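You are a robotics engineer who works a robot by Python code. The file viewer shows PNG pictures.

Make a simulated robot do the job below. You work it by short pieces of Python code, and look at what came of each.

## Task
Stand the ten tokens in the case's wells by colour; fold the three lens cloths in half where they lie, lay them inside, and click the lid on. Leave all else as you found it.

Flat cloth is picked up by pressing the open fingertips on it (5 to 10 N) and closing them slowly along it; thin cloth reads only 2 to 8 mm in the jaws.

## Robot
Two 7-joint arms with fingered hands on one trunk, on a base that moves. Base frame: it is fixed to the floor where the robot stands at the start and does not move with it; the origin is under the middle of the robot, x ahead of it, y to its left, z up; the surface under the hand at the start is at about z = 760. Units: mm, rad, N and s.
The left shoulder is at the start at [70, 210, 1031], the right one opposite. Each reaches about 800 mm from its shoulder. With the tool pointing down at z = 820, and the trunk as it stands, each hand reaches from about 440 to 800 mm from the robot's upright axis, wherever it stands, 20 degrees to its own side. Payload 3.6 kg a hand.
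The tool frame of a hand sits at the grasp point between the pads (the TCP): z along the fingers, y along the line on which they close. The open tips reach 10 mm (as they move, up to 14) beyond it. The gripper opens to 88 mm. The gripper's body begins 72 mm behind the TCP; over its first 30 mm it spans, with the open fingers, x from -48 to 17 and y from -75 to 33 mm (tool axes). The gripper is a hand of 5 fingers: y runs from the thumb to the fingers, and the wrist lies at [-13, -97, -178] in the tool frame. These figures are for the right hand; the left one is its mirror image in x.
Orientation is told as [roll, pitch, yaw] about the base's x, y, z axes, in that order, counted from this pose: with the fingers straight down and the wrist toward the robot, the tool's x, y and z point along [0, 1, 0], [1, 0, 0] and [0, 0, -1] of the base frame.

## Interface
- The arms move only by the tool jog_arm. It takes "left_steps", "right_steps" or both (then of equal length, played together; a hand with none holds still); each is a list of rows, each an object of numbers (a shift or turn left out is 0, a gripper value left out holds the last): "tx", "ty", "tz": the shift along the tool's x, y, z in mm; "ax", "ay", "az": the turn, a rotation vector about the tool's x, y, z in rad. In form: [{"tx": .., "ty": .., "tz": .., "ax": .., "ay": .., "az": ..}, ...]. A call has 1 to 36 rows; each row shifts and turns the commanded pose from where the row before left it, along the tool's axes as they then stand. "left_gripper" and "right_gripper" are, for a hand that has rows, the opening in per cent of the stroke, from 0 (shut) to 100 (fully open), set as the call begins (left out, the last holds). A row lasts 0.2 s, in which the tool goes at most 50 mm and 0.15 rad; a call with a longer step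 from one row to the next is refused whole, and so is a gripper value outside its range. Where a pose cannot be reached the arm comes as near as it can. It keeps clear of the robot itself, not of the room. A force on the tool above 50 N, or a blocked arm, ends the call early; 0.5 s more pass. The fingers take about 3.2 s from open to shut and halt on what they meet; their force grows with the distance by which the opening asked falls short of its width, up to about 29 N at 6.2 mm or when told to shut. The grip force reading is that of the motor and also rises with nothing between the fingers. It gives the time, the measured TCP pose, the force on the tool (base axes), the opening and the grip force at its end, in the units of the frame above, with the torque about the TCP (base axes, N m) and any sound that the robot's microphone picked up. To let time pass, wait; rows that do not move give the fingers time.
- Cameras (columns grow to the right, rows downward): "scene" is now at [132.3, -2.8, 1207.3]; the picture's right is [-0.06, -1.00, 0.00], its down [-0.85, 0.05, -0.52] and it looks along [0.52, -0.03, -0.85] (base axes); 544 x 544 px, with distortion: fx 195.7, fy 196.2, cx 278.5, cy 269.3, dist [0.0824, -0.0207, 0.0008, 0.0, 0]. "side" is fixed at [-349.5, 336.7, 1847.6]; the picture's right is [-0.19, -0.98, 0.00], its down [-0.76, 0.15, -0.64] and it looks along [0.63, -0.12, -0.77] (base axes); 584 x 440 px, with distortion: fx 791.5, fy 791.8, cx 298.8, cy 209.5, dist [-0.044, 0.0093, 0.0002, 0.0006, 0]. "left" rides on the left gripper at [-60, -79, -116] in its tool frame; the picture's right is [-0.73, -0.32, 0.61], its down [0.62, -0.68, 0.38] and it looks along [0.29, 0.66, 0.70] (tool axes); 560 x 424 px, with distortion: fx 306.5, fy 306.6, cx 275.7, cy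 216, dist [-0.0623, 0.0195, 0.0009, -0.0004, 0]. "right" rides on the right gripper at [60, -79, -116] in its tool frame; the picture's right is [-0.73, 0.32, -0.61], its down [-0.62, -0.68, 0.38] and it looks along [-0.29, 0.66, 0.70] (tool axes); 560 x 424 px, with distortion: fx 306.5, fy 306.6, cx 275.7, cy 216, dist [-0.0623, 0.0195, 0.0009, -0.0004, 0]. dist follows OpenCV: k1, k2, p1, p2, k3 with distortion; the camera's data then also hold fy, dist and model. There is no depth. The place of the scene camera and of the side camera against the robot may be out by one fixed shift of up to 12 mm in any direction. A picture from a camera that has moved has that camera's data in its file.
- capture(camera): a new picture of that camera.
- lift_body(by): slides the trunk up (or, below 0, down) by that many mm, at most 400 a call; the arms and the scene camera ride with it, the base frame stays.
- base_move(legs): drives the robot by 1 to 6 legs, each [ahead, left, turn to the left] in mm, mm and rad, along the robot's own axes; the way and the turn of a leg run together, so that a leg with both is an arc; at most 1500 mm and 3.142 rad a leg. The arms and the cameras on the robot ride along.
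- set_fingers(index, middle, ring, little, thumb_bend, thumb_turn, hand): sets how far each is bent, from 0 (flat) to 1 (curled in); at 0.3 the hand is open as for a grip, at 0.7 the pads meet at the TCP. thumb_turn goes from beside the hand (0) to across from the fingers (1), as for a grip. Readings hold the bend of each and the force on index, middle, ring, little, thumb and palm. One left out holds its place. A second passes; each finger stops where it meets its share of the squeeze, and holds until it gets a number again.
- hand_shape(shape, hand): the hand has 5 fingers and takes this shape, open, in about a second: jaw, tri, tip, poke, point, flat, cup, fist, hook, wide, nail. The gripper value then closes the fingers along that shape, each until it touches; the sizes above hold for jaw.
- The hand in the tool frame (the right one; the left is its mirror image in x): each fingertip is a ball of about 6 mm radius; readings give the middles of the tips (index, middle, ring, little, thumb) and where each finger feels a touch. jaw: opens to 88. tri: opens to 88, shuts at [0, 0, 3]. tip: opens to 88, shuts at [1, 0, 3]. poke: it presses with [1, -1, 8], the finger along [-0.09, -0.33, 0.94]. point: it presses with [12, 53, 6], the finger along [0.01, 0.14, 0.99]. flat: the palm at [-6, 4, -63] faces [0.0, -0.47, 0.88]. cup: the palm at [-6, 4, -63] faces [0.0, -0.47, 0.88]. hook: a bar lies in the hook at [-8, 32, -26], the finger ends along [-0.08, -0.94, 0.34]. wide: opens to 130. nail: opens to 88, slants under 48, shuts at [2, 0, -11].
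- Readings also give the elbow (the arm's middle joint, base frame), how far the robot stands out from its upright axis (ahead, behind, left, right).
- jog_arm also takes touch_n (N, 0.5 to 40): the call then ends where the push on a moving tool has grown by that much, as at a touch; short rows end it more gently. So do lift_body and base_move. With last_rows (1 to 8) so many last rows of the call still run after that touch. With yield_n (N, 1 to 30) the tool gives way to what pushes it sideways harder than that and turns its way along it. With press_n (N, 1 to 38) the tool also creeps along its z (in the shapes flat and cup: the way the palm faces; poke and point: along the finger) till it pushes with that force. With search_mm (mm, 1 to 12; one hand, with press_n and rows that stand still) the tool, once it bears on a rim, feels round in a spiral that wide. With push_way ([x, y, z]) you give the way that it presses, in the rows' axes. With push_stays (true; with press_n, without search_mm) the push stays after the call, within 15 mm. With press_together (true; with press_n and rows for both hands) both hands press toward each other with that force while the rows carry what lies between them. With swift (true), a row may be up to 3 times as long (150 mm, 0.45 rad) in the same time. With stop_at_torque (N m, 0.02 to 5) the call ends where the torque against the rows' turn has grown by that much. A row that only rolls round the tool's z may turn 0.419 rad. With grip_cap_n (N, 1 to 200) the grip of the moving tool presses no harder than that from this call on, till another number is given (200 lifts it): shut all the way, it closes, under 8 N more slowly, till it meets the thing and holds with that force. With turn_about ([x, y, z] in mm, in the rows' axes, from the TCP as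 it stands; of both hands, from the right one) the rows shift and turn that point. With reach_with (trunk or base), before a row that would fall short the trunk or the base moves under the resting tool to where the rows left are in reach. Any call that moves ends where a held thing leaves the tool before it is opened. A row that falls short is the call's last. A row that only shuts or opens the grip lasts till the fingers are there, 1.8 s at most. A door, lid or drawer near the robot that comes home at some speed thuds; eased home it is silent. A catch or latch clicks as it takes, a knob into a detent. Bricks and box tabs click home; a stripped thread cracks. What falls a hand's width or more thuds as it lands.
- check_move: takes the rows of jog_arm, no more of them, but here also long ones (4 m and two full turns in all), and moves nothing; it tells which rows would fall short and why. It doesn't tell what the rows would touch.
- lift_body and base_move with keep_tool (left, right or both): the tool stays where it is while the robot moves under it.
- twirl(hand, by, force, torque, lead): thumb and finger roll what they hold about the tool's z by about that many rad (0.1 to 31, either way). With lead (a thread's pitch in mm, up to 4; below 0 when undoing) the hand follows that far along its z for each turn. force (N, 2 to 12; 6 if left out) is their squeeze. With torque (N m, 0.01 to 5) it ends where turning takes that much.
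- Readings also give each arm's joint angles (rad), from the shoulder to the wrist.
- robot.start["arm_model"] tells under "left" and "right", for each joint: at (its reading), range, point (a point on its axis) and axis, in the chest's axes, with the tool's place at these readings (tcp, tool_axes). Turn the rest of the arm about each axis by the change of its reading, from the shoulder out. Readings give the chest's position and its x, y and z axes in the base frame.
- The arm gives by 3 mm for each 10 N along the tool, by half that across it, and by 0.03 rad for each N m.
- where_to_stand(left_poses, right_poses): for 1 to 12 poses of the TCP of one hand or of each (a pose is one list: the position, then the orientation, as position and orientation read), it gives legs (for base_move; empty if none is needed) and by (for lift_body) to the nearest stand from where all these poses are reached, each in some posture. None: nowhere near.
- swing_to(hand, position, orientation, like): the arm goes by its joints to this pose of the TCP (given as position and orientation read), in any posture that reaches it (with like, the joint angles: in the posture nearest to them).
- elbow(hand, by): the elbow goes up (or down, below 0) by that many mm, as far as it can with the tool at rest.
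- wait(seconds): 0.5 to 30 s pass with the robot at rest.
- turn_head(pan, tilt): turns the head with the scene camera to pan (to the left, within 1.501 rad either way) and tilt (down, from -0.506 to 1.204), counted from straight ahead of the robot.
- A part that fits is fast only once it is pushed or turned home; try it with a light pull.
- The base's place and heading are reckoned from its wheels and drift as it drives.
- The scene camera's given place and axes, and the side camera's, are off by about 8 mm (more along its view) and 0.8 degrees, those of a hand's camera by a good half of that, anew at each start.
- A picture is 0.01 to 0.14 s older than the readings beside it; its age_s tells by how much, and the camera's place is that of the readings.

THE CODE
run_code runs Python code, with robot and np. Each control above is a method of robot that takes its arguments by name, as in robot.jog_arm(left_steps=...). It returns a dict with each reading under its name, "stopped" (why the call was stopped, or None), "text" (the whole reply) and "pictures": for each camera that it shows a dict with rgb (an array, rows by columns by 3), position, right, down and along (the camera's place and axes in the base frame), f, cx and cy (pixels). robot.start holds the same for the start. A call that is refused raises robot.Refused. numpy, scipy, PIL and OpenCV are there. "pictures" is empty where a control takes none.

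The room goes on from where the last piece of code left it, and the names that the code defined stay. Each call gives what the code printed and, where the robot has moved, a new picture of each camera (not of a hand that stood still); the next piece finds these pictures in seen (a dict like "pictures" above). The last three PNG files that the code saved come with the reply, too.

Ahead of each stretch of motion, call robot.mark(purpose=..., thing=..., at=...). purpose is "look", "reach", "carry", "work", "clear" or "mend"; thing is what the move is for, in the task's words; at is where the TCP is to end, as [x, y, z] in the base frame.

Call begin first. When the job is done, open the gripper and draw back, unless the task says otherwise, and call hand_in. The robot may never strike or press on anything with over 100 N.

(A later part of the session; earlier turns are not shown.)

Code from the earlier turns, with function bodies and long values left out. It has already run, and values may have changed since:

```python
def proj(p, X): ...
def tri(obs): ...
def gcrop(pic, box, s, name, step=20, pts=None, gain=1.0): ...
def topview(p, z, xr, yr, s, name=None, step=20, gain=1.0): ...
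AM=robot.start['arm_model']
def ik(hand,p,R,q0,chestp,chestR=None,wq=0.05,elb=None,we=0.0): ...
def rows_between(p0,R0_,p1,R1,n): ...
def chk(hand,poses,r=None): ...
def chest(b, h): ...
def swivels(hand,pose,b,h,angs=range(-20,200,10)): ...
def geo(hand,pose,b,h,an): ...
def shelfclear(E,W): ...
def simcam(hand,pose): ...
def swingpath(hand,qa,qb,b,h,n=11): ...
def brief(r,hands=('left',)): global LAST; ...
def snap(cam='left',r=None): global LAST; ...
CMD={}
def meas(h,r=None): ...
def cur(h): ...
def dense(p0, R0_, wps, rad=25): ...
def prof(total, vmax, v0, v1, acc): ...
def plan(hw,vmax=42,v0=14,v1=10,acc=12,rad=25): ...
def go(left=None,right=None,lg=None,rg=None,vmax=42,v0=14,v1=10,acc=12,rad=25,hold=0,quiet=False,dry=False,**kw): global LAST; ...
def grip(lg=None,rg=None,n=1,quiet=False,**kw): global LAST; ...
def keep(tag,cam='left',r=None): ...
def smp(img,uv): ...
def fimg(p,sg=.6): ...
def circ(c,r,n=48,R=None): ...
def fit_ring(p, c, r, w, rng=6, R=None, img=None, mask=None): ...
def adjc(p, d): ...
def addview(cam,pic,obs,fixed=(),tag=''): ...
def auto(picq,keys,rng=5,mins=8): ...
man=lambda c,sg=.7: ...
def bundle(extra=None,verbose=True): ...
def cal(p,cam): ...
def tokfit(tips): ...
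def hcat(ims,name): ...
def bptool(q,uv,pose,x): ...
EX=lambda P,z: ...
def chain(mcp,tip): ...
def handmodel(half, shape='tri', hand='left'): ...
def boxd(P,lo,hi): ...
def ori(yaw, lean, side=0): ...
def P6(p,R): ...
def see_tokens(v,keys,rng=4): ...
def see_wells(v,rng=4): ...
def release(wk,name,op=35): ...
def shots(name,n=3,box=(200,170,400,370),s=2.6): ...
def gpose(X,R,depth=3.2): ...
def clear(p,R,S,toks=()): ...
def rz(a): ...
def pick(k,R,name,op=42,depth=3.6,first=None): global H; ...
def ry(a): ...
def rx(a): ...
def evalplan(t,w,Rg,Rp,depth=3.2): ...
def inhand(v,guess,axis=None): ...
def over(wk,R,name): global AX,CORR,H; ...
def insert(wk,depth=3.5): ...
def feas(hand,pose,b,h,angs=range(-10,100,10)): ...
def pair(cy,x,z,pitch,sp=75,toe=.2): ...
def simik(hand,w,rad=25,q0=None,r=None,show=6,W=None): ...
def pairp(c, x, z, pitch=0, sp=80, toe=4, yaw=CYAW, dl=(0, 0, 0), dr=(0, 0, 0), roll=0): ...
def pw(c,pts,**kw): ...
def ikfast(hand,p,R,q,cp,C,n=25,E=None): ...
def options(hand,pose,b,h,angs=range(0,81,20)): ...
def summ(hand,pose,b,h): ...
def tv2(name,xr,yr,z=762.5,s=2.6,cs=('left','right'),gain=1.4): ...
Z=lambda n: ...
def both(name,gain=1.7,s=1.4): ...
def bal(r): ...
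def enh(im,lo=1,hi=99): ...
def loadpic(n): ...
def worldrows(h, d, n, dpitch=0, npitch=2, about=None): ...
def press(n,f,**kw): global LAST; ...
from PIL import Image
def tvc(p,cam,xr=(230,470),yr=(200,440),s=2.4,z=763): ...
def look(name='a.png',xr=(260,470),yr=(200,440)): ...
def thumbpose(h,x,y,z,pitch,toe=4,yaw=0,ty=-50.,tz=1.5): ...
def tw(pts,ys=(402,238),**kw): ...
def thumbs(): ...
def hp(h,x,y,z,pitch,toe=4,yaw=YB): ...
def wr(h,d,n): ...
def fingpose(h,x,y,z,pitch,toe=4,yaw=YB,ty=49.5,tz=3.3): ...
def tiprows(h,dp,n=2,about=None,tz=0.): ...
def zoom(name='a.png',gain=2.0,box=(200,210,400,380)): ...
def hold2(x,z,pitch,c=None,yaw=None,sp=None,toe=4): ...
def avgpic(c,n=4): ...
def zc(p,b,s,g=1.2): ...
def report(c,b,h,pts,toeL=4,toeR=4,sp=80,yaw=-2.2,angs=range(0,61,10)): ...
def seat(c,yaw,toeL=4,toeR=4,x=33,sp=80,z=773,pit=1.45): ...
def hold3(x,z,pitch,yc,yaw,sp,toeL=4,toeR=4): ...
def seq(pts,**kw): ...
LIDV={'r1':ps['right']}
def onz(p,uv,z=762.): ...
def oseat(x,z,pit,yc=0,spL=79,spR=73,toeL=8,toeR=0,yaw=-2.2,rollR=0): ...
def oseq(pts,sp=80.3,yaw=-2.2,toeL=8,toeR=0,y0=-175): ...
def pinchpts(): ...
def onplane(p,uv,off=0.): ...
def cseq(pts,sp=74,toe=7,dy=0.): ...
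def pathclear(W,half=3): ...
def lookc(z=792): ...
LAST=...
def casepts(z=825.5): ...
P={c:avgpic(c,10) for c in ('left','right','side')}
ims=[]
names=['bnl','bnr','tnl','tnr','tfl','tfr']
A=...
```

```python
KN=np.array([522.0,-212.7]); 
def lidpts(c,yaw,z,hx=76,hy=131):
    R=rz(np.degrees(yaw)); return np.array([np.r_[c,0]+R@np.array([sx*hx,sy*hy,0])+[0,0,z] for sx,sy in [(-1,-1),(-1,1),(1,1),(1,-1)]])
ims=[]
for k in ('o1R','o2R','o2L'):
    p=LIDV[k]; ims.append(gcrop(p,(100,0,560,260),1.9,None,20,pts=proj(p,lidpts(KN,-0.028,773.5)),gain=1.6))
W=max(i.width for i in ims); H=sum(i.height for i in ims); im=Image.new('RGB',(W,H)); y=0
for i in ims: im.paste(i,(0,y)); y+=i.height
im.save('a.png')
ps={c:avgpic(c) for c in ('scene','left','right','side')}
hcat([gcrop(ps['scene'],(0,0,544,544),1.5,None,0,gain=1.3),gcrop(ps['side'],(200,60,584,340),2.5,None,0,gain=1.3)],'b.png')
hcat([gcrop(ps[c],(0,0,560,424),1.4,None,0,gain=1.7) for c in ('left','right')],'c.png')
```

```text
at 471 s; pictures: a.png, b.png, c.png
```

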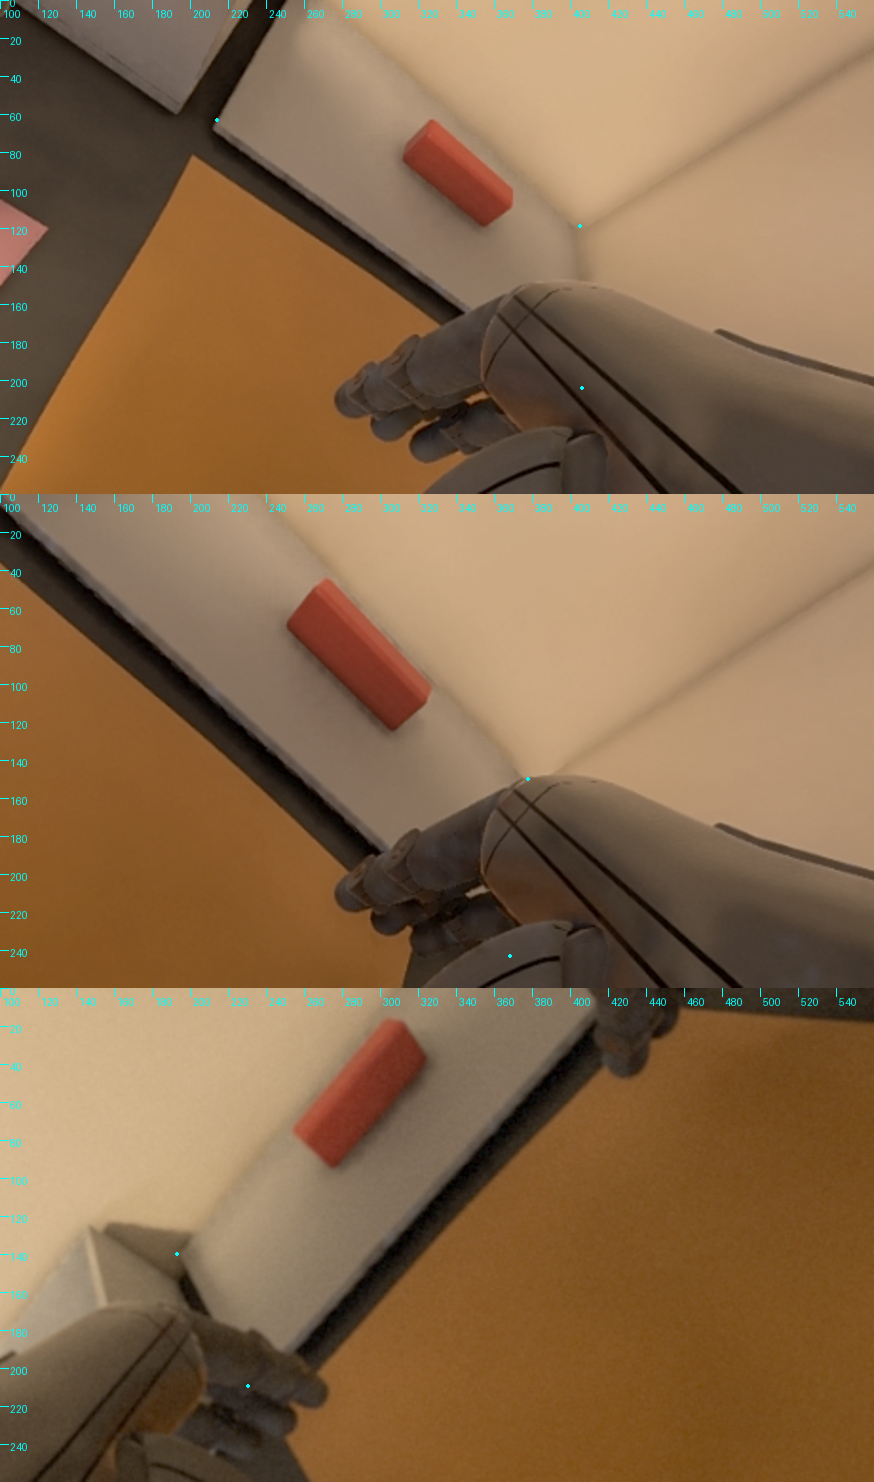

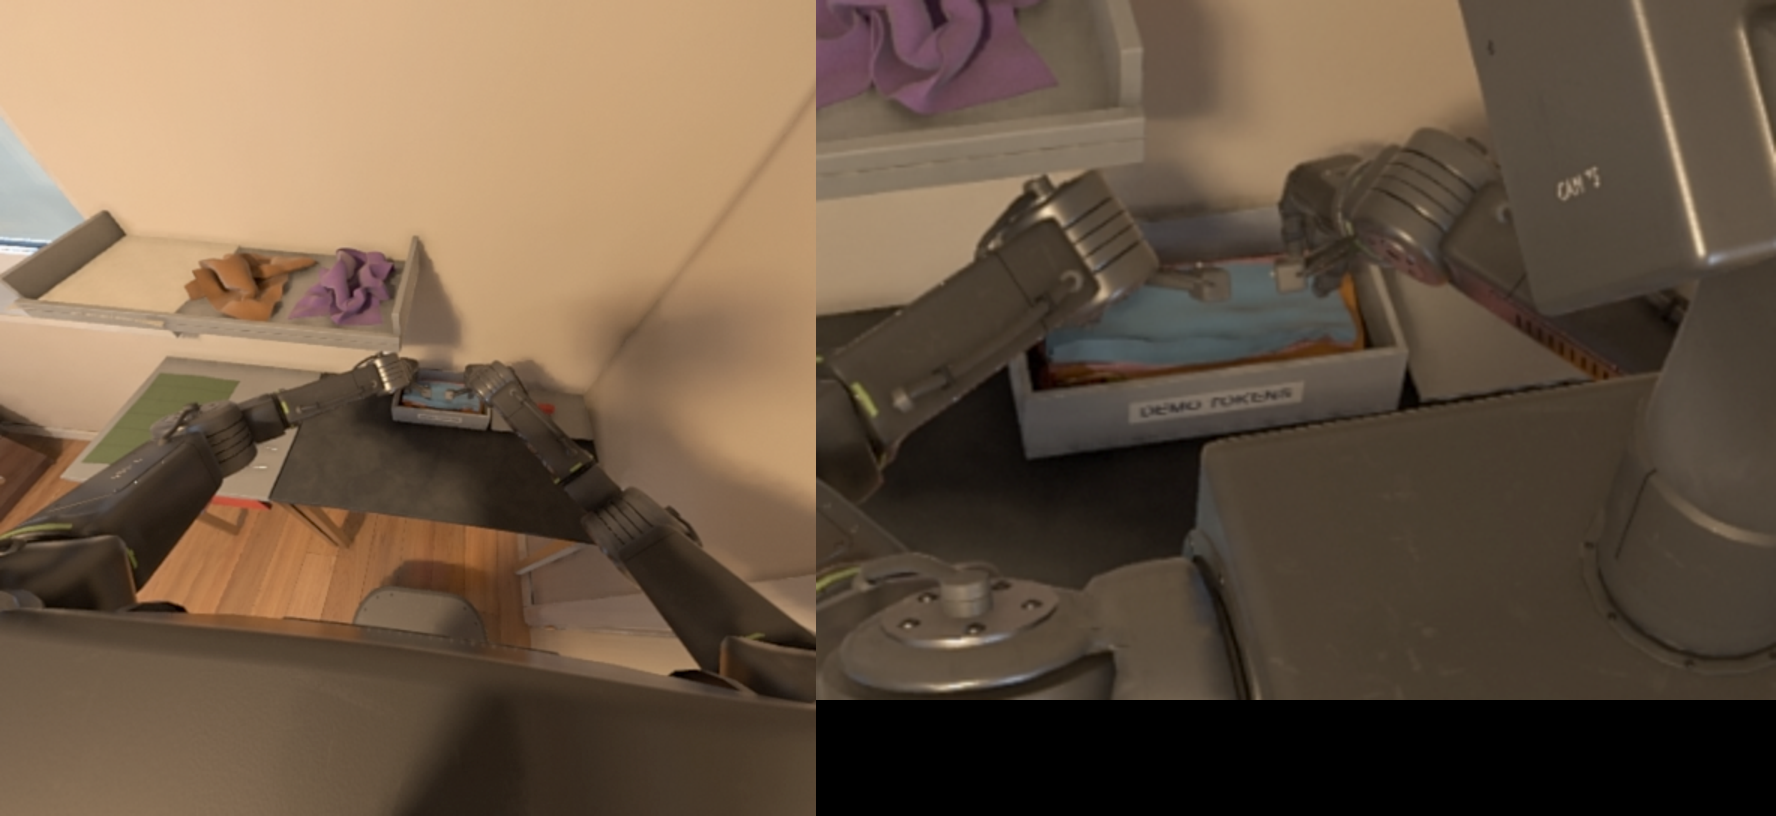

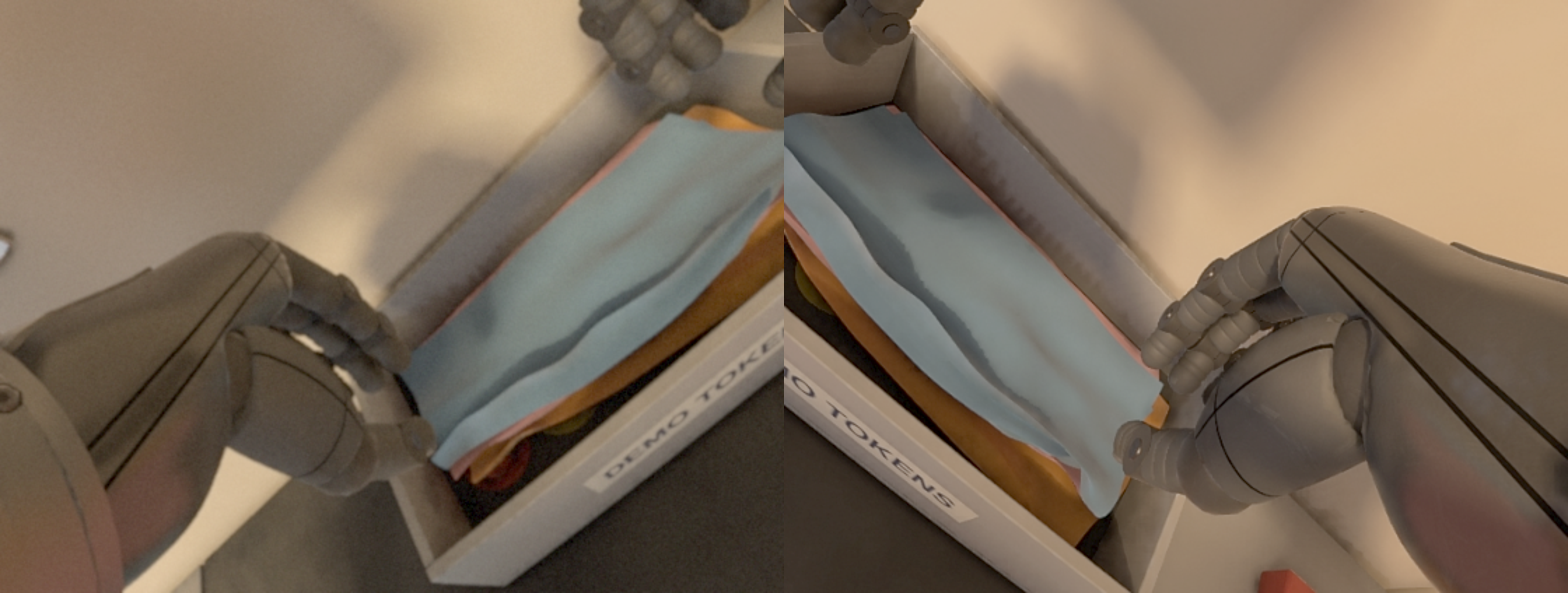

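```python
print({k:v for k,v in LAST.items() if k.startswith(('trunk','robot','chest','stands','head'))})
YL=-1.6
b=(-124.8,85.3,-0.001)
def rp(x,y,z,pi=0): return hp('right',x,y,z,pi,toe=0,yaw=YL)
for h in (258,230,213,190,160):
    print('h',h)
    for pose in (rp(522,-212.7,880),rp(522,-212.7,784),rp(512,-212.7,865),rp(522,68,865),rp(533,68,835)):
        try:
            o=options('right',pose,b,h,range(0,61,10))
        except Exception as e:
            print(e); break
        print('  ',np.round(pose[:3]),' '.join('%d:(y%.0f z%.0f q4 %.2f q6 %.2f q7 %.2f)'%(a,E[1],E[2],q[3],q[5],q[6]) for a,q,E in o if a in (0,20,40,60)))
print(AM['right']['range'])
```

```text
{'trunk travel left (down, up)': [-824.0, 116.0], 'robot x, y, heading': [-124.8, 85.3, -0.001], 'stands out': [660.0, 270.0, 380.0, 350.0], 'chest position': [-116.2, 83.9, 1288.1], 'chest axes': [[1.0, -0.0019, -0.0031], [0.0019, 1.0, 0.0], [0.0031, 0.0, 1.0]], 'head pan, tilt': [0.099, 0.949]}
h 258
   [ 522. -213.  880.] 0:(y-165 z1049 q4 1.12 q6 -1.07 q7 -0.19) 20:(y-211 z1056 q4 1.12 q6 -1.03 q7 0.02) 40:(y-252 z1077 q4 1.12 q6 -0.95 q7 0.23) 60:(y-284 z1109 q4 1.12 q6 -0.85 q7 0.43)
   [ 522. -213.  784.] 0:(y-169 z1066 q4 0.64 q6 -0.68 q7 -0.26) 20:(y-192 z1069 q4 0.64 q6 -0.65 q7 -0.09) 40:(y-212 z1078 q4 0.64 q6 -0.60 q7 0.09) 60:(y-229 z1093 q4 0.64 q6 -0.53 q7 0.25)
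   [ 512. -213.  865.] 0:(y-164 z1041 q4 1.13 q6 -1.04 q7 -0.20) 20:(y-210 z1048 q4 1.13 q6 -1.00 q7 0.02) 40:(y-252 z1069 q4 1.13 q6 -0.93 q7 0.23) 60:(y-285 z1101 q4 1.13 q6 -0.83 q7 0.45)
   [522.  68. 865.] 0:(y-47 z1073 q4 0.86 q6 -0.98 q7 0.49) 20:(y-78 z1079 q4 0.86 q6 -1.01 q7 0.66) 40:(y-103 z1094 q4 0.86 q6 -1.00 q7 0.84) 60:(y-119 z1118 q4 0.86 q6 -0.96 q7 1.01)
   [533.  68. 835.] 0:(y-41 z1097 q4 0.57 q6 -0.80 q7 0.55) 20:(y-59 z1100 q4 0.57 q6 -0.82 q7 0.69) 40:(y-73 z1109 q4 0.57 q6 -0.81 q7 0.82) 60:(y-82 z1122 q4 0.57 q6 -0.79 q7 0.96)
h 230
   [ 522. -213.  880.] 0:(y-166 z1022 q4 1.20 q6 -1.16 q7 -0.18) 20:(y-215 z1031 q4 1.20 q6 -1.11 q7 0.04) 40:(y-259 z1054 q4 1.20 q6 -1.04 q7 0.25) 60:(y-294 z1089 q4 1.20 q6 -0.93 q7 0.45)
   [ 522. -213.  784.] 0:(y-167 z1027 q4 0.83 q6 -0.81 q7 -0.23) 20:(y-199 z1032 q4 0.83 q6 -0.78 q7 -0.04) 40:(y-228 z1046 q4 0.83 q6 -0.72 q7 0.16) 60:(y-251 z1067 q4 0.83 q6 -0.64 q7 0.35)
   [ 512. -213.  865.] 0:(y-164 z1014 q4 1.22 q6 -1.13 q7 -0.19) 20:(y-214 z1022 q4 1.22 q6 -1.09 q7 0.03) 40:(y-260 z1045 q4 1.22 q6 -1.01 q7 0.25) 60:(y-295 z1081 q4 1.22 q6 -0.90 q7 0.46)
   [522.  68. 865.] 0:(y-48 z1044 q4 0.97 q6 -1.08 q7 0.45) 20:(y-83 z1050 q4 0.97 q6 -1.10 q7 0.64) 40:(y-112 z1068 q4 0.97 q6 -1.09 q7 0.83) 60:(y-132 z1096 q4 0.97 q6 -1.05 q7 1.01)
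   [533.  68. 835.] 0:(y-45 z1059 q4 0.75 q6 -0.93 q7 0.50) 20:(y-70 z1063 q4 0.75 q6 -0.95 q7 0.66) 40:(y-91 z1076 q4 0.75 q6 -0.94 q7 0.82) 60:(y-105 z1096 q4 0.75 q6 -0.91 q7 0.97)
h 213
   [ 522. -213.  880.] 0:(y-166 z1007 q4 1.24 q6 -1.21 q7 -0.18) 20:(y-217 z1016 q4 1.24 q6 -1.16 q7 0.04) 40:(y-263 z1040 q4 1.24 q6 -1.08 q7 0.25) 60:(y-299 z1077 q4 1.24 q6 -0.97 q7 0.46)
   [ 522. -213.  784.] 0:(y-166 z1007 q4 0.92 q6 -0.88 q7 -0.22) 20:(y-202 z1012 q4 0.92 q6 -0.85 q7 -0.02) 40:(y-235 z1028 q4 0.92 q6 -0.79 q7 0.18) 60:(y-261 z1053 q4 0.92 q6 -0.70 q7 0.38)
   [ 512. -213.  865.] 0:(y-165 z999 q4 1.26 q6 -1.19 q7 -0.18) 20:(y-217 z1007 q4 1.26 q6 -1.14 q7 0.04) 40:(y-264 z1032 q4 1.26 q6 -1.06 q7 0.26) 60:(y-300 z1069 q4 1.26 q6 -0.95 q7 0.47)
   [522.  68. 865.] 0:(y-48 z1027 q4 1.03 q6 -1.13 q7 0.44) 20:(y-85 z1034 q4 1.03 q6 -1.16 q7 0.63) 40:(y-117 z1053 q4 1.03 q6 -1.14 q7 0.82) 60:(y-138 z1084 q4 1.03 q6 -1.09 q7 1.01)
   [533.  68. 835.] 0:(y-45 z1039 q4 0.83 q6 -0.99 q7 0.47) 20:(y-75 z1044 q4 0.83 q6 -1.02 q7 0.64) 40:(y-99 z1059 q4 0.83 q6 -1.01 q7 0.81) 60:(y-115 z1082 q4 0.83 q6 -0.96 q7 0.98)
h 190
   [ 522. -213.  880.] 0:(y-167 z988 q4 1.29 q6 -1.27 q7 -0.17) 20:(y-220 z997 q4 1.29 q6 -1.23 q7 0.05) 40:(y-268 z1023 q4 1.29 q6 -1.14 q7 0.27) 60:(y-305 z1062 q4 1.29 q6 -1.02 q7 0.47)
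   [ 522. -213.  784.] 0:(y-165 z981 q4 1.02 q6 -0.97 q7 -0.21) 20:(y-206 z988 q4 1.02 q6 -0.93 q7 0.00) 40:(y-243 z1006 q4 1.02 q6 -0.87 q7 0.21) 60:(y-273 z1034 q4 1.02 q6 -0.77 q7 0.41)
   [ 512. -213.  865.] 0:(y-165 z979 q4 1.32 q6 -1.26 q7 -0.17) 20:(y-220 z988 q4 1.32 q6 -1.21 q7 0.05) 40:(y-269 z1014 q4 1.32 q6 -1.12 q7 0.27) 60:(y-307 z1054 q4 1.32 q6 -1.00 q7 0.48)
   [522.  68. 865.] 0:(y-47 z1006 q4 1.09 q6 -1.20 q7 0.42) 20:(y-88 z1013 q4 1.09 q6 -1.23 q7 0.61) 40:(y-121 z1035 q4 1.09 q6 -1.21 q7 0.81) 60:(y-144 z1067 q4 1.09 q6 -1.15 q7 1.00)
   [533.  68. 835.] 0:(y-46 z1014 q4 0.92 q6 -1.07 q7 0.45) 20:(y-79 z1020 q4 0.92 q6 -1.10 q7 0.62) 40:(y-107 z1038 q4 0.92 q6 -1.08 q7 0.80) 60:(y-125 z1064 q4 0.92 q6 -1.04 q7 0.98)
h 160
   [ 522. -213.  880.] 0:(y-168 z964 q4 1.35 q6 -1.36 q7 -0.16) 20:(y-223 z974 q4 1.35 q6 -1.31 q7 0.06) 40:(y-273 z1001 q4 1.35 q6 -1.22 q7 0.28) 60:(y-311 z1043 q4 1.35 q6 -1.09 q7 0.47)
   [ 522. -213.  784.] 0:(y-165 z951 q4 1.12 q6 -1.07 q7 -0.19) 20:(y-211 z958 q4 1.12 q6 -1.03 q7 0.02) 40:(y-252 z979 q4 1.12 q6 -0.96 q7 0.23) 60:(y-285 z1012 q4 1.12 q6 -0.86 q7 0.43)
   [ 512. -213.  865.] 0:(y-167 z954 q4 1.38 q6 -1.34 q7 -0.16) 20:(y-223 z964 q4 1.38 q6 -1.29 q7 0.06) 40:(y-274 z991 q4 1.38 q6 -1.20 q7 0.28) 60:(y-314 z1034 q4 1.38 q6 -1.07 q7 0.49)
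   [522.  68. 865.] 0:(y-46 z980 q4 1.16 q6 -1.29 q7 0.39) 20:(y-89 z989 q4 1.16 q6 -1.31 q7 0.60) 40:(y-126 z1012 q4 1.16 q6 -1.29 q7 0.80) 60:(y-151 z1047 q4 1.16 q6 -1.23 q7 0.99)
   [533.  68. 835.] 0:(y-45 z986 q4 1.01 q6 -1.17 q7 0.42) 20:(y-83 z993 q4 1.01 q6 -1.19 q7 0.60) 40:(y-114 z1012 q4 1.01 q6 -1.17 q7 0.79) 60:(y-135 z1042 q4 1.01 q6 -1.12 q7 0.97)
[[-1.15192, 2.96706], [-0.40143, 2.56563], [-2.56563, 2.56563], [0.03491, 2.51327], [-2.86234, 2.86234], [-1.41372, 1.41372], [-3.00197, 3.00197]]
at 471 s; pictures: none, as the robot has not moved
```

```python
WR=[rp(512,-212,876)]
WL=[hp('left',430,190,900,-5,toe=4),hp('left',330,270,920,0,toe=0,yaw=10)]
o=simik('right',WR+[rp(522,-212.7,820)],show=8)
o=simik('left',WL,show=6)
go(left=WL,right=WR,dry=True)
pathclear(dict(left=WL,right=WR),half=25)
print(LAST['right_joint angles'],LAST['left_joint angles'])
```

```text
[491.2  -0.2 880.5] [ 0.6   0.27 -0.79  1.37  0.14 -1.04  0.67] [ 137.  -190.3 1049.9] err 0.0
    [497.  -59.5 879.2] [ 0.59  0.38 -0.74  1.38  0.25 -1.02  0.61] [ 132.1 -222.6 1056.9] err 0.0
    [ 502.8 -118.8  878. ] [ 0.6   0.47 -0.69  1.35  0.36 -0.98  0.54] [ 128.5 -250.1 1067.1] err 0.0
    [ 508.7 -178.1  876.7] [ 0.62  0.54 -0.66  1.27  0.49 -0.94  0.45] [ 127.3 -271.8 1079.6] err 0.0
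    [ 513.6 -209.2  865.4] [ 0.64  0.56 -0.65  1.16  0.55 -0.89  0.38] [ 130.5 -275.4 1085. ] err 0.0
    [ 516.2 -212.3  852.5] [ 0.65  0.54 -0.65  1.1   0.56 -0.84  0.35] [ 133.5 -270.  1083.7] err 0.0
    [ 519.  -212.5  836.8] [ 0.66  0.51 -0.66  1.02  0.56 -0.79  0.33] [ 137.9 -261.5 1082. ] err 0.0
    [ 522.  -212.7  820. ] [ 0.67  0.47 -0.67  0.92  0.57 -0.73  0.29] [ 143.9 -251.2 1081.1] err 0.0
    [496.1 149.9 880.1] [ 0.9   0.4  -1.3   1.33  0.35 -0.91  1.  ] [ 187.   386.2 1112.4] err 0.0
    [469.7 165.9 888.1] [ 0.9   0.48 -1.3   1.46  0.44 -1.02  1.  ] [ 180.3  408.9 1117.2] err 0.0
    [443.3 182.1 895.9] [ 0.9   0.55 -1.28  1.58  0.52 -1.11  1.  ] [ 173.   429.3 1122.7] err 0.0
    [410. 206. 904.] [ 0.86  0.66 -1.27  1.75  0.5  -1.2   1.09] [ 154.5  457.9 1125.3] err 0.0
    [370. 238. 912.] [ 0.78  0.79 -1.26  1.96  0.4  -1.29  1.26] [ 124.2  491.6 1128.1] err 0.0
    [330. 270. 920.] [ 0.7   0.92 -1.25  2.14  0.3  -1.37  1.42] [  92.8  520.7 1136.5] err 0.0
Traceback (most recent call last):
  File "code200", line 6, in <module>
    go(left=WL,right=WR,dry=True)
    ~~^^^^^^^^^^^^^^^^^^^^^^^^^^^
  File "code16", line 47, in go
    rows,end=plan(hw,vmax,v0,v1,acc,rad)
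             ~~~~^^^^^^^^^^^^^^^^^^^^^^^
  File "code16", line 35, in plan
    ds=d if ds is None else np.maximum(ds,d)
                            ~~~~~~~~~~^^^^^^
ValueError: operands could not be broadcast together with shapes (400,) (200,)
at 471 s; pictures: none, as the robot has not moved
```

```python
pose=P6(*meas('right'))
WR=[rp(500,-100,884),rp(512,-212,880)]
for an,q,E in options('right',list(pose),b,258,(10,20,30,45)):
    print('swivel',an,E.round(0),q.round(2))
    o=simik('right',WR+[rp(522,-212.7,840)],q0=q,show=3)
WL=[hp('left',440,215,888,-7,toe=0,yaw=-15),hp('left',380,285,895,-8,toe=0,yaw=-24)]
o=simik('left',WL,show=4)
go(left=WL,right=WR,dry=True)
pathclear(dict(left=WL,right=WR),half=25)
```

```text
swivel 10 [ 103. -118. 1022.] [ 0.4  0.  -0.4  1.4 -0.1 -1.   0.3]
    [491.2  -0.2 880.5] [ 0.43  0.   -0.36  1.36 -0.06 -1.04  0.29] [ 103.6 -119.1 1020.1] err 0.0
    [ 506. -156.  882.] [ 0.49  0.22 -0.18  1.29  0.19 -1.11  0.15] [ 118.  -188.9 1035.9] err 0.0
    [ 522.  -212.7  840. ] [ 0.57  0.27 -0.14  1.    0.3  -0.9  -0.  ] [ 134.7 -205.2 1052.5] err 0.0
swivel 20 [ 113. -144. 1029.] [ 0.5  0.1 -0.5  1.4  0.  -1.   0.4]
    [491.2  -0.2 880.5] [ 0.47  0.1  -0.5   1.36  0.   -1.05  0.42] [ 113.8 -145.4 1026.6] err 0.0
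    [ 506. -156.  882.] [ 0.52  0.32 -0.33  1.29  0.27 -1.08  0.27] [ 120.6 -215.1 1045.5] err 0.0
    [ 522.  -212.7  840. ] [ 0.59  0.35 -0.3   1.    0.39 -0.87  0.1 ] [ 135.2 -224.4 1060. ] err 0.0
swivel 30 [ 125. -168. 1039.] [ 0.5  0.2 -0.7  1.4  0.1 -1.   0.6]
    [491.2  -0.2 880.5] [ 0.53  0.19 -0.65  1.36  0.07 -1.04  0.55] [ 125.8 -169.4 1037.2] err 0.0
    [ 506. -156.  882.] [ 0.56  0.42 -0.49  1.29  0.36 -1.05  0.39] [ 125.5 -239.4 1059.3] err 0.0
    [ 522.  -212.7  840. ] [ 0.62  0.42 -0.48  1.    0.48 -0.84  0.21] [ 137.6 -242.4 1070.5] err 0.0
swivel 45 [ 145. -198. 1062.] [ 0.7  0.3 -0.9  1.4  0.2 -1.   0.7]
    [491.2  -0.2 880.5] [ 0.65  0.31 -0.88  1.36  0.17 -1.02  0.75] [ 146.4 -199.7 1060.3] err 0.0
    [ 506. -156.  882.] [ 0.67  0.54 -0.76  1.29  0.47 -0.98  0.57] [ 136.5 -269.9 1086.5] err 0.0
    [ 522.  -212.7  840. ] [ 0.7   0.53 -0.76  1.    0.6  -0.77  0.37] [ 144.8 -265.6 1091.3] err 0.0
    [496.1 149.9 880.1] [ 0.9   0.4  -1.3   1.33  0.35 -0.91  1.  ] [ 187.   386.2 1112.4] err 0.0
    [459.1 192.9 885.3] [ 0.93  0.56 -1.32  1.48  0.6  -0.97  0.84] [ 176.5  431.2 1129.1] err 0.0
    [420.8 237.4 890.2] [ 0.92  0.73 -1.33  1.63  0.75 -0.98  0.7 ] [ 154.   475.8 1144.9] err 0.0
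    [380. 285. 895.] [ 0.89  0.93 -1.34  1.79  0.84 -0.9   0.56] [ 117.   521.8 1165.2] err 0.0
8 rows every row is in reach
left fingertips at the last pose, as now bent (base frame): [[391.0, 275.0, 890.0], [396.0, 288.0, 889.0], [404.0, 300.0, 893.0], [411.0, 311.0, 903.0], [364.0, 292.0, 896.0]]
right fingertips at the last pose, as now bent (base frame): [[530.0, -207.0, 876.0], [528.0, -221.0, 876.0], [529.0, -236.0, 878.0], [531.0, -248.0, 889.0], [497.0, -211.0, 877.0]]
left [440. 215. 888.] {} shelf -11
left [380. 285. 895.] {} shelf 4
right [ 500. -100.  884.] {} shelf 204
right [ 512. -212.  880.] {} shelf 314
at 471 s; pictures: scene, side
```

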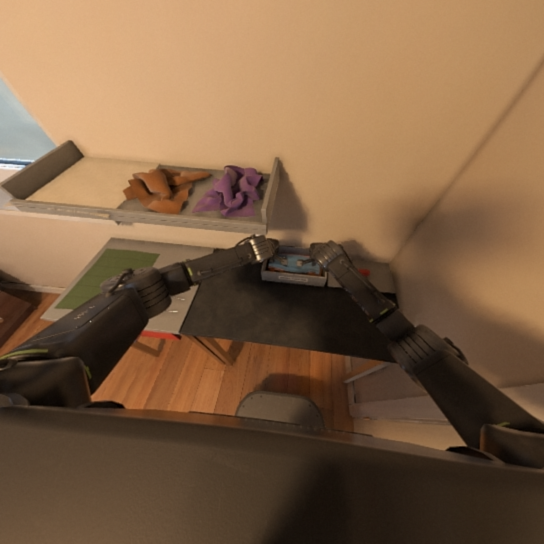

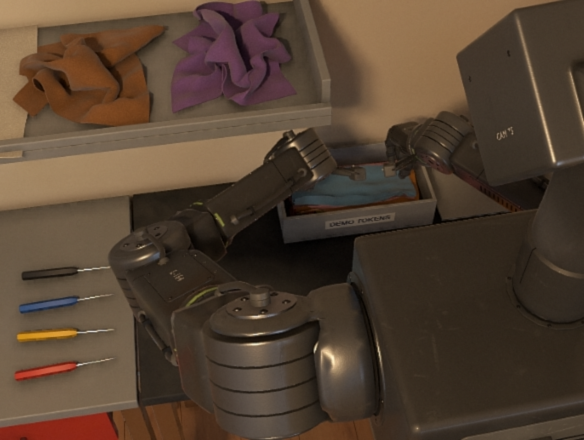

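```python
WL=[hp('left',440,210,882,8,toe=0,yaw=-15),hp('left',380,285,890,10,toe=0,yaw=-24)]
print(WL); o=simik('left',WL,show=4); pathclear(dict(left=WL,right=WR),half=25)
robot.mark(purpose='reach',thing='lid',at=[522,-213,784])
r=robot.elbow(hand='right',by=-22); brief(r,('left','right'))
o=simik('right',WR+[rp(522,-212.7,840)],show=4)
```

```text
[[440.0, 210.0, 882.0, 2.7755575615628914e-17, -0.13962634015954634, -0.26179938779914935], [380.0, 285.0, 890.0, 0.0, -0.17453292519943275, -0.41887902047863906]]
    [496.1 149.9 880.1] [ 0.9   0.4  -1.3   1.33  0.35 -0.91  1.  ] [ 187.   386.2 1112.4] err 0.0
    [459.1 189.6 881.4] [ 0.84  0.6  -1.31  1.56  0.34 -0.87  1.  ] [ 157.8  442.4 1114.7] err 0.0
    [420.8 234.  884.6] [ 0.79  0.81 -1.32  1.74  0.34 -0.76  0.97] [ 122.   494.9 1130. ] err 0.0
    [380. 285. 890.] [ 0.75  1.04 -1.34  1.88  0.36 -0.57  0.91] [  79.8  542.1 1160.6] err 0.0
left [440. 210. 882.] {} shelf 30
left [380. 285. 890.] {} shelf 66
right [ 500. -100.  884.] {} shelf 204
right [ 512. -212.  880.] {} shelf 314
t 472.1 stopped=None
 left p [496.1, 150.0, 880.3] o [0.009, -0.103, -0.159] F [0.3, 0.8, 0.1] T [-0.12, 0.02, -0.1] w 19.8 gf 0.1 ff [0.0, 0.0, 0.0, 0.0, 0.0, 0.0]
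   q [0.901, 0.4, -1.304, 1.333, 0.349, -0.915, 1.004] elb [185.0, 387.0, 1112.0]
 right p [492.0, -0.4, 880.2] o [-0.016, -0.103, 0.099] F [0.6, 0.0, 0.4] T [-0.02, 0.12, 0.0] w 20.2 gf 0.1 ff [0.0, 0.0, 0.0, 0.0, 0.0, 0.1]
   q [0.499, 0.152, -0.572, 1.372, 0.044, -1.047, 0.485] elb [117.0, -158.0, 1031.0]
    [492.   -0.4 880.2] [ 0.5   0.15 -0.57  1.37  0.04 -1.05  0.49] [ 119.3 -158.3 1030.9] err 0.0
    [ 500.2 -100.   883.5] [ 0.53  0.28 -0.46  1.35  0.2  -1.13  0.43] [ 124.2 -201.2 1043.1] err 0.0
    [ 512.6 -205.9  875.2] [ 0.55  0.43 -0.37  1.21  0.42 -1.    0.22] [ 123.1 -247.  1060.9] err 0.0
    [ 522.  -212.7  840. ] [ 0.59  0.39 -0.38  1.01  0.43 -0.86  0.16] [ 134.5 -234.8 1063.8] err 0.0
at 472 s; pictures: scene, side
```

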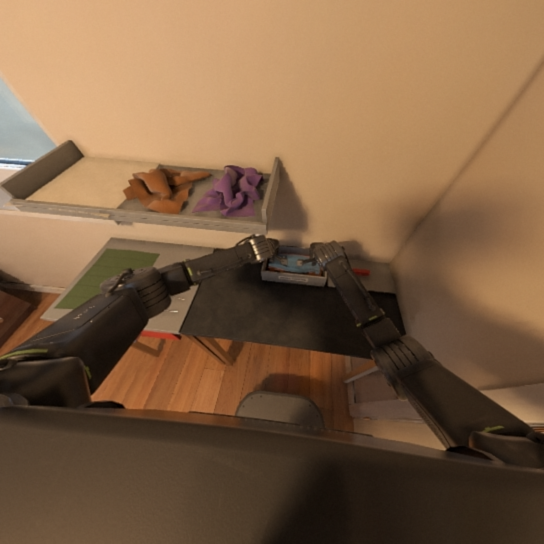

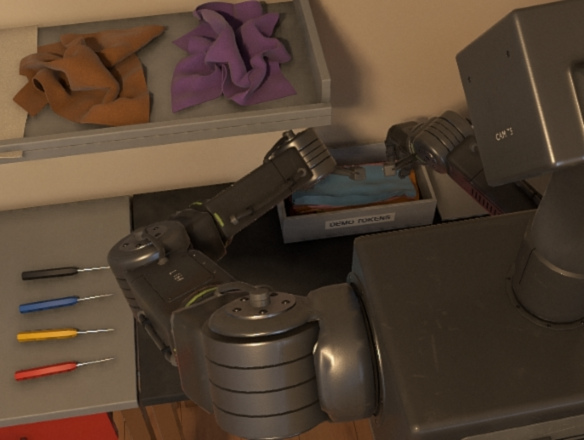

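```python
CMD.clear()
WR=[rp(503,-110,882),rp(518,-212,868)]
WL=[hp('left',440,208,882,7,toe=0,yaw=-15),hp('left',385,275,892,7,toe=0,yaw=-22)]
r=go(left=WL,right=WR,rg=50)
if not r['stopped']:
    r=robot.lift_body(by=-35); brief(r,('left','right')); CMD.clear()
ps={c:avgpic(c) for c in ('scene','left','right','side')}
LIDV['a1R']=cal(ps['right'],'right'); LIDV['a1S']=cal(ps['scene'],'scene'); LIDV['a1L']=cal(ps['left'],'left')
def knobpts(c,yaw=-0.028,z0=773,z1=795.5): return np.r_[lidpts(c,yaw,z0,7.5,34),lidpts(c,yaw,z1,7.5,34)]
p=LIDV['a1R']; gcrop(p,(0,0,560,424),2.5,'a.png',20,pts=proj(p,np.r_[knobpts(KN),lidpts(KN,-.028,773),casepts()]),gain=1.6)
p=LIDV['a1L']; gcrop(p,(0,0,560,424),2.5,'b.png',20,pts=proj(p,np.r_[knobpts(KN),lidpts(KN,-.028,773),casepts()]),gain=1.6)
```

```text
t 474.2 stopped=None
 left p [384.5, 275.3, 892.1] o [0.005, -0.122, -0.384] F [0.4, 0.2, 0.5] T [0.02, 0.04, -0.04] w 19.8 gf 0.0 ff [0.0, 0.0, 0.1, 0.0, 0.1, 0.1]
   q [0.773, 0.986, -1.339, 1.874, 0.415, -0.684, 0.892] elb [90.0, 534.0, 1155.0]
 right p [518.8, -211.2, 868.2] o [0.002, 0.002, -0.021] F [-0.3, 0.7, 0.1] T [-0.1, 0.01, -0.05] w 42.8 gf 0.0 ff [0.0, 0.0, 0.0, 0.1, 0.0, 0.1]
   q [0.597, 0.456, -0.436, 1.131, 0.475, -0.939, 0.218] elb [129.0, -251.0, 1070.0]
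  left joints allow a turn about the tool's z of: [0.349, -0.873] | right joints allow a turn about the tool's z of: [1.396, -0.873]
t 475.2 stopped=None
 left p [384.7, 275.7, 857.7] o [0.005, -0.122, -0.384] F [0.0, 0.5, 1.4] T [-0.01, 0.11, -0.06] w 19.8 gf 0.1 ff [0.0, 0.1, 0.1, 0.0, 0.1, 0.0]
   q [0.789, 0.988, -1.354, 1.874, 0.414, -0.682, 0.901] elb [92.0, 534.0, 1122.0]
 right p [518.6, -211.5, 833.7] o [0.002, 0.0, -0.023] F [-0.5, -0.1, 0.6] T [-0.02, 0.01, 0.0] w 42.8 gf 0.0 ff [0.0, 0.0, 0.0, 0.0, 0.1, 0.1]
   q [0.599, 0.463, -0.45, 1.131, 0.48, -0.935, 0.229] elb [129.0, -253.0, 1037.0]
at 475 s; pictures: scene, right, left, side, a.png, b.png
```

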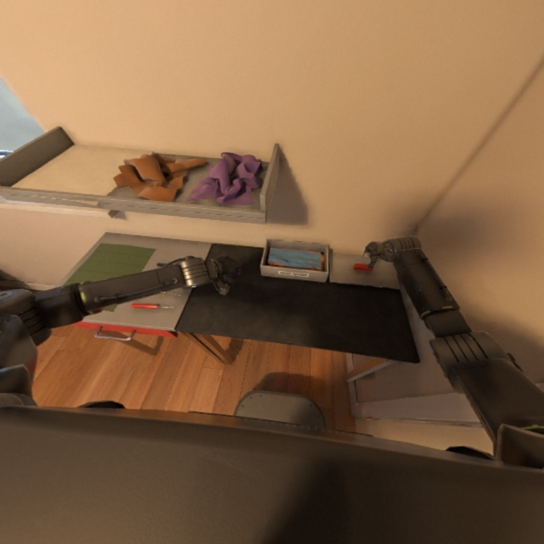

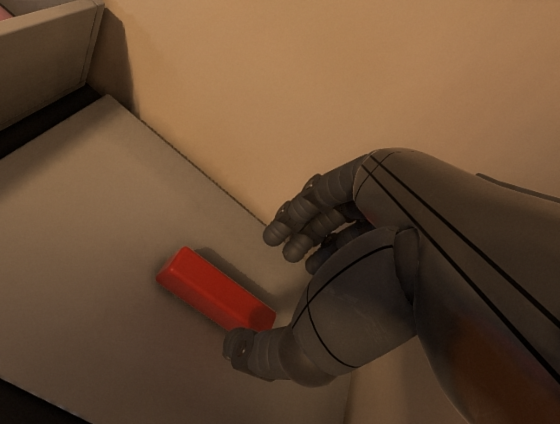

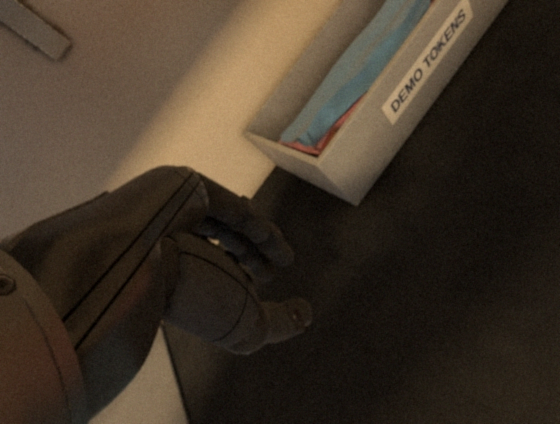

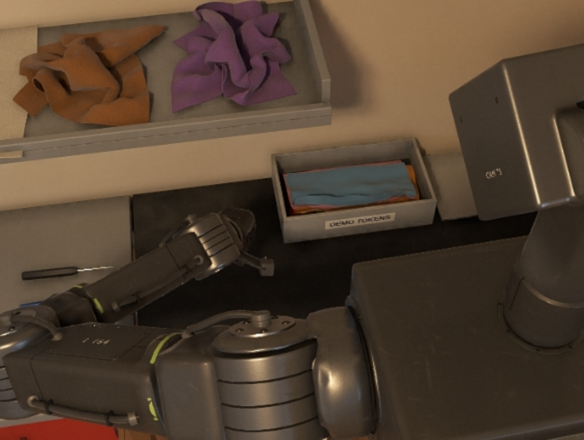

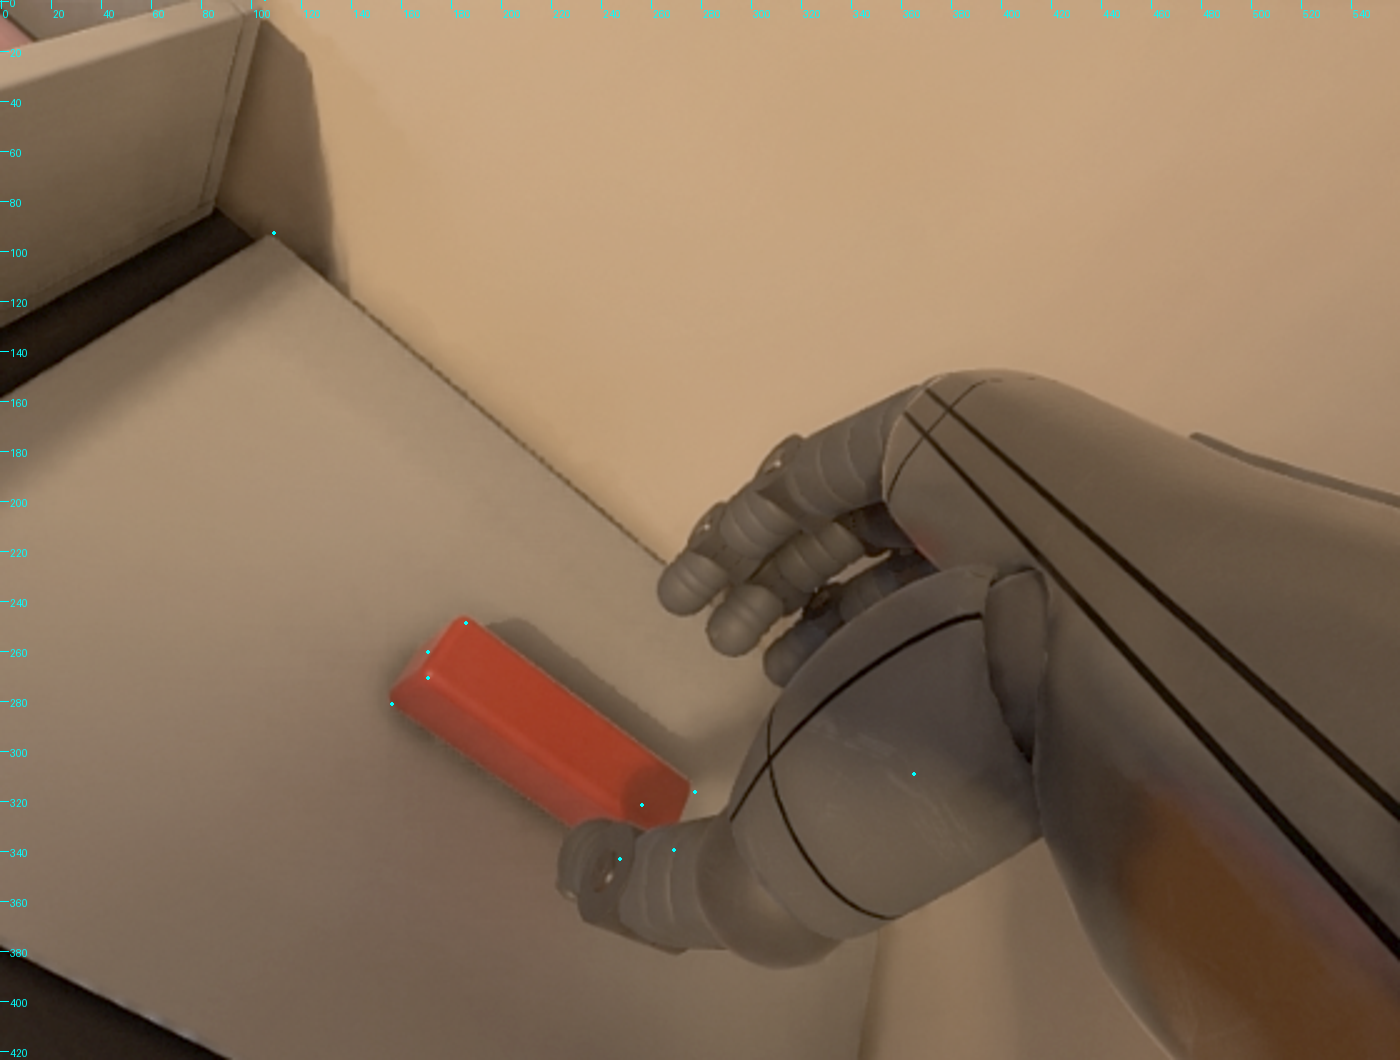

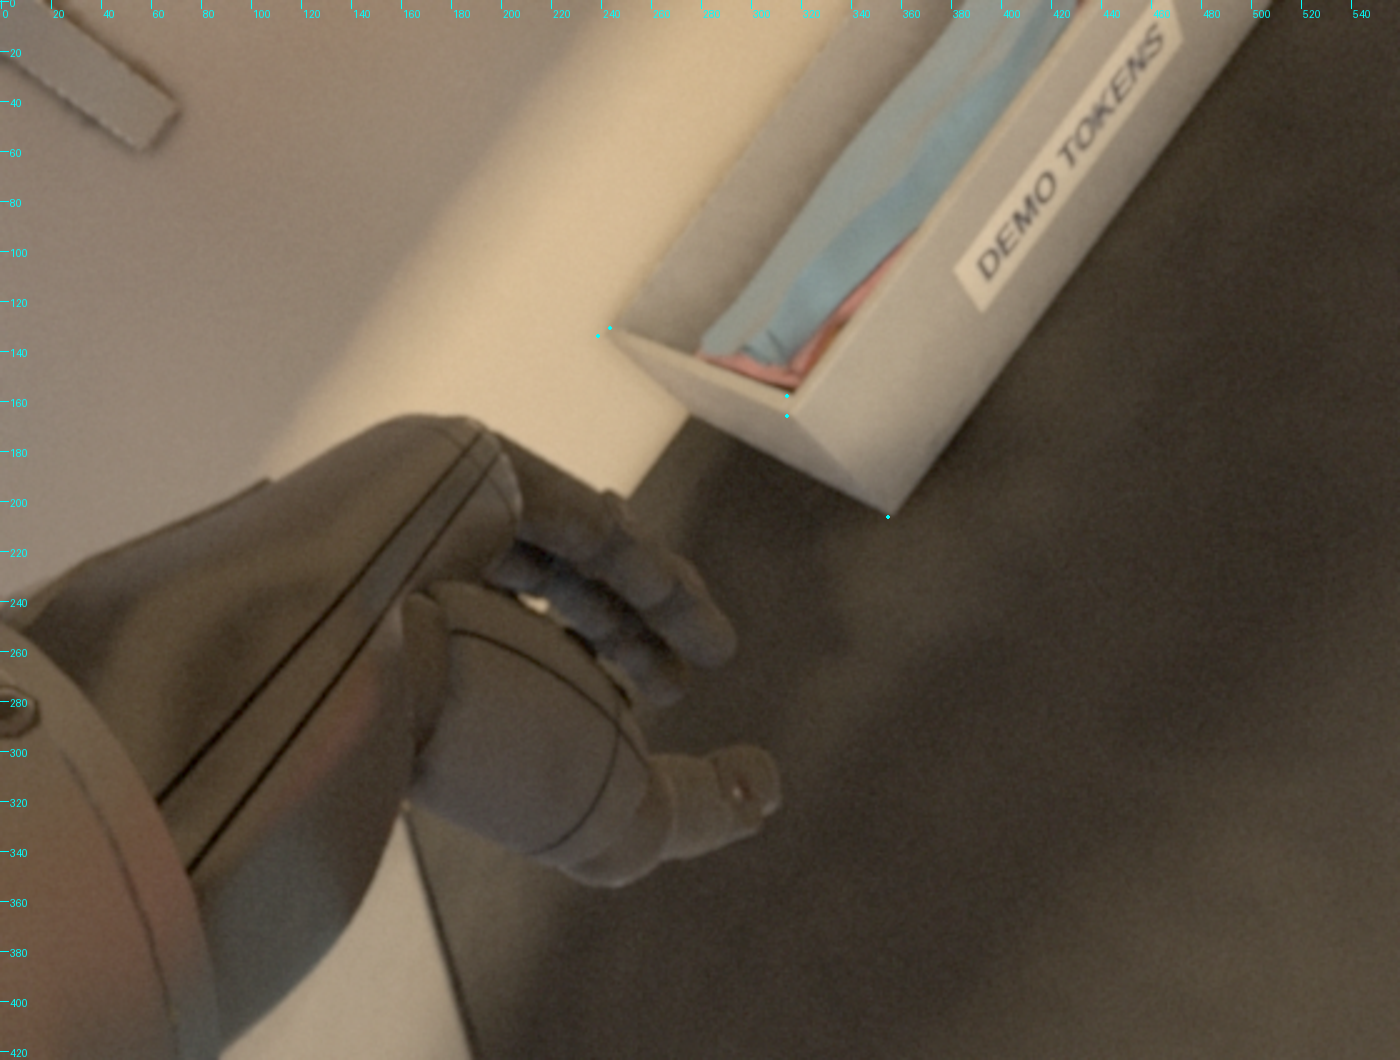

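```python
p=LIDV['a1R']
S=2.5
def u(x,y): return (x/S-.5,y/S-.5)
E={'left':[u(0,395),u(272,234)],'back':[u(272,234),u(665,560)],'front':[u(0,944),u(235,1058)],'right':[u(878,940),u(861,1058)]}
for z in (771,773):
    print('z',z)
    for k,v in E.items():
        P_=np.array([onz(p,q,z) for q in v]); Q=(P_-np.r_[KN,0])@rz(-1.6); print('  ',k,P_[:,:2].round(1).tolist(),Q[:,:2].round(1).tolist())
K={'bnl':u(388,697),'tnl':u(424,660),'tfl':u(464,614),'tfr':u(693,783)}
for n,q in K.items():
    i=names.index(n); X,e=tri([(LIDV[k],A[k][i]) for k in A]+[(p,q)]); print(n,X.round(1),e,onz(p,q,773 if n[0]=='b' else 795.5).round(1))
print('case back-right bottom',onz(p,u(216,208),761).round(1),'top',onz(p,u(258,14),825.5).round(1), casepts()[3])
hcat([topview(p,795.5,(490,560),(-260,-160),6,None,10,1.5),topview(p,772.5,(430,620),(-360,-50),3,None,20,1.6)],'a.png')
```

```text
z 771
   left [[524.5, -79.8], [602.8, -83.1]] [[-1.2, 132.9], [77.1, 131.8]]
   back [[602.8, -83.1], [600.7, -224.7]] [[77.1, 131.8], [79.0, -9.8]]
   front [[448.7, -147.5], [447.8, -189.8]] [[-75.1, 63.1], [-74.9, 20.8]]
   right [[534.6, -342.5], [501.7, -343.0]] [[16.2, -129.4], [-16.7, -130.9]]
z 773
   left [[523.7, -80.7], [601.0, -83.9]] [[-2.0, 132.0], [75.4, 131.0]]
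   back [[601.0, -83.9], [599.0, -223.9]] [[75.4, 131.0], [77.3, -9.0]]
   front [[448.7, -147.6], [447.8, -189.4]] [[-75.1, 63.1], [-74.8, 21.3]]
   right [[533.6, -340.4], [501.1, -340.9]] [[15.2, -127.3], [-17.3, -128.7]]
bnl [ 516.1 -178.4  773.5] [0.4, 0.9, 0.4, 1.5] [ 516.3 -176.9  773. ]
tnl [ 518.4 -178.1  794. ] [1.8, 1.2, 0.6, 2.2] [ 518.2 -175.7  795.5]
tfl [ 531.7 -179.1  795.4] [0.8, 0.7, 0.6, 1.6] [ 531.9 -177.5  795.5]
tfr [ 530.3 -246.9  795.1] [0.6, 0.8, 0.5, 1.0] [ 530.1 -245.5  795.5]
case back-right bottom [606.  -65.6 761. ] top [600.1 -67.2 825.5] [605.4 -64.9 825.5]
at 475 s; pictures: a.png
```

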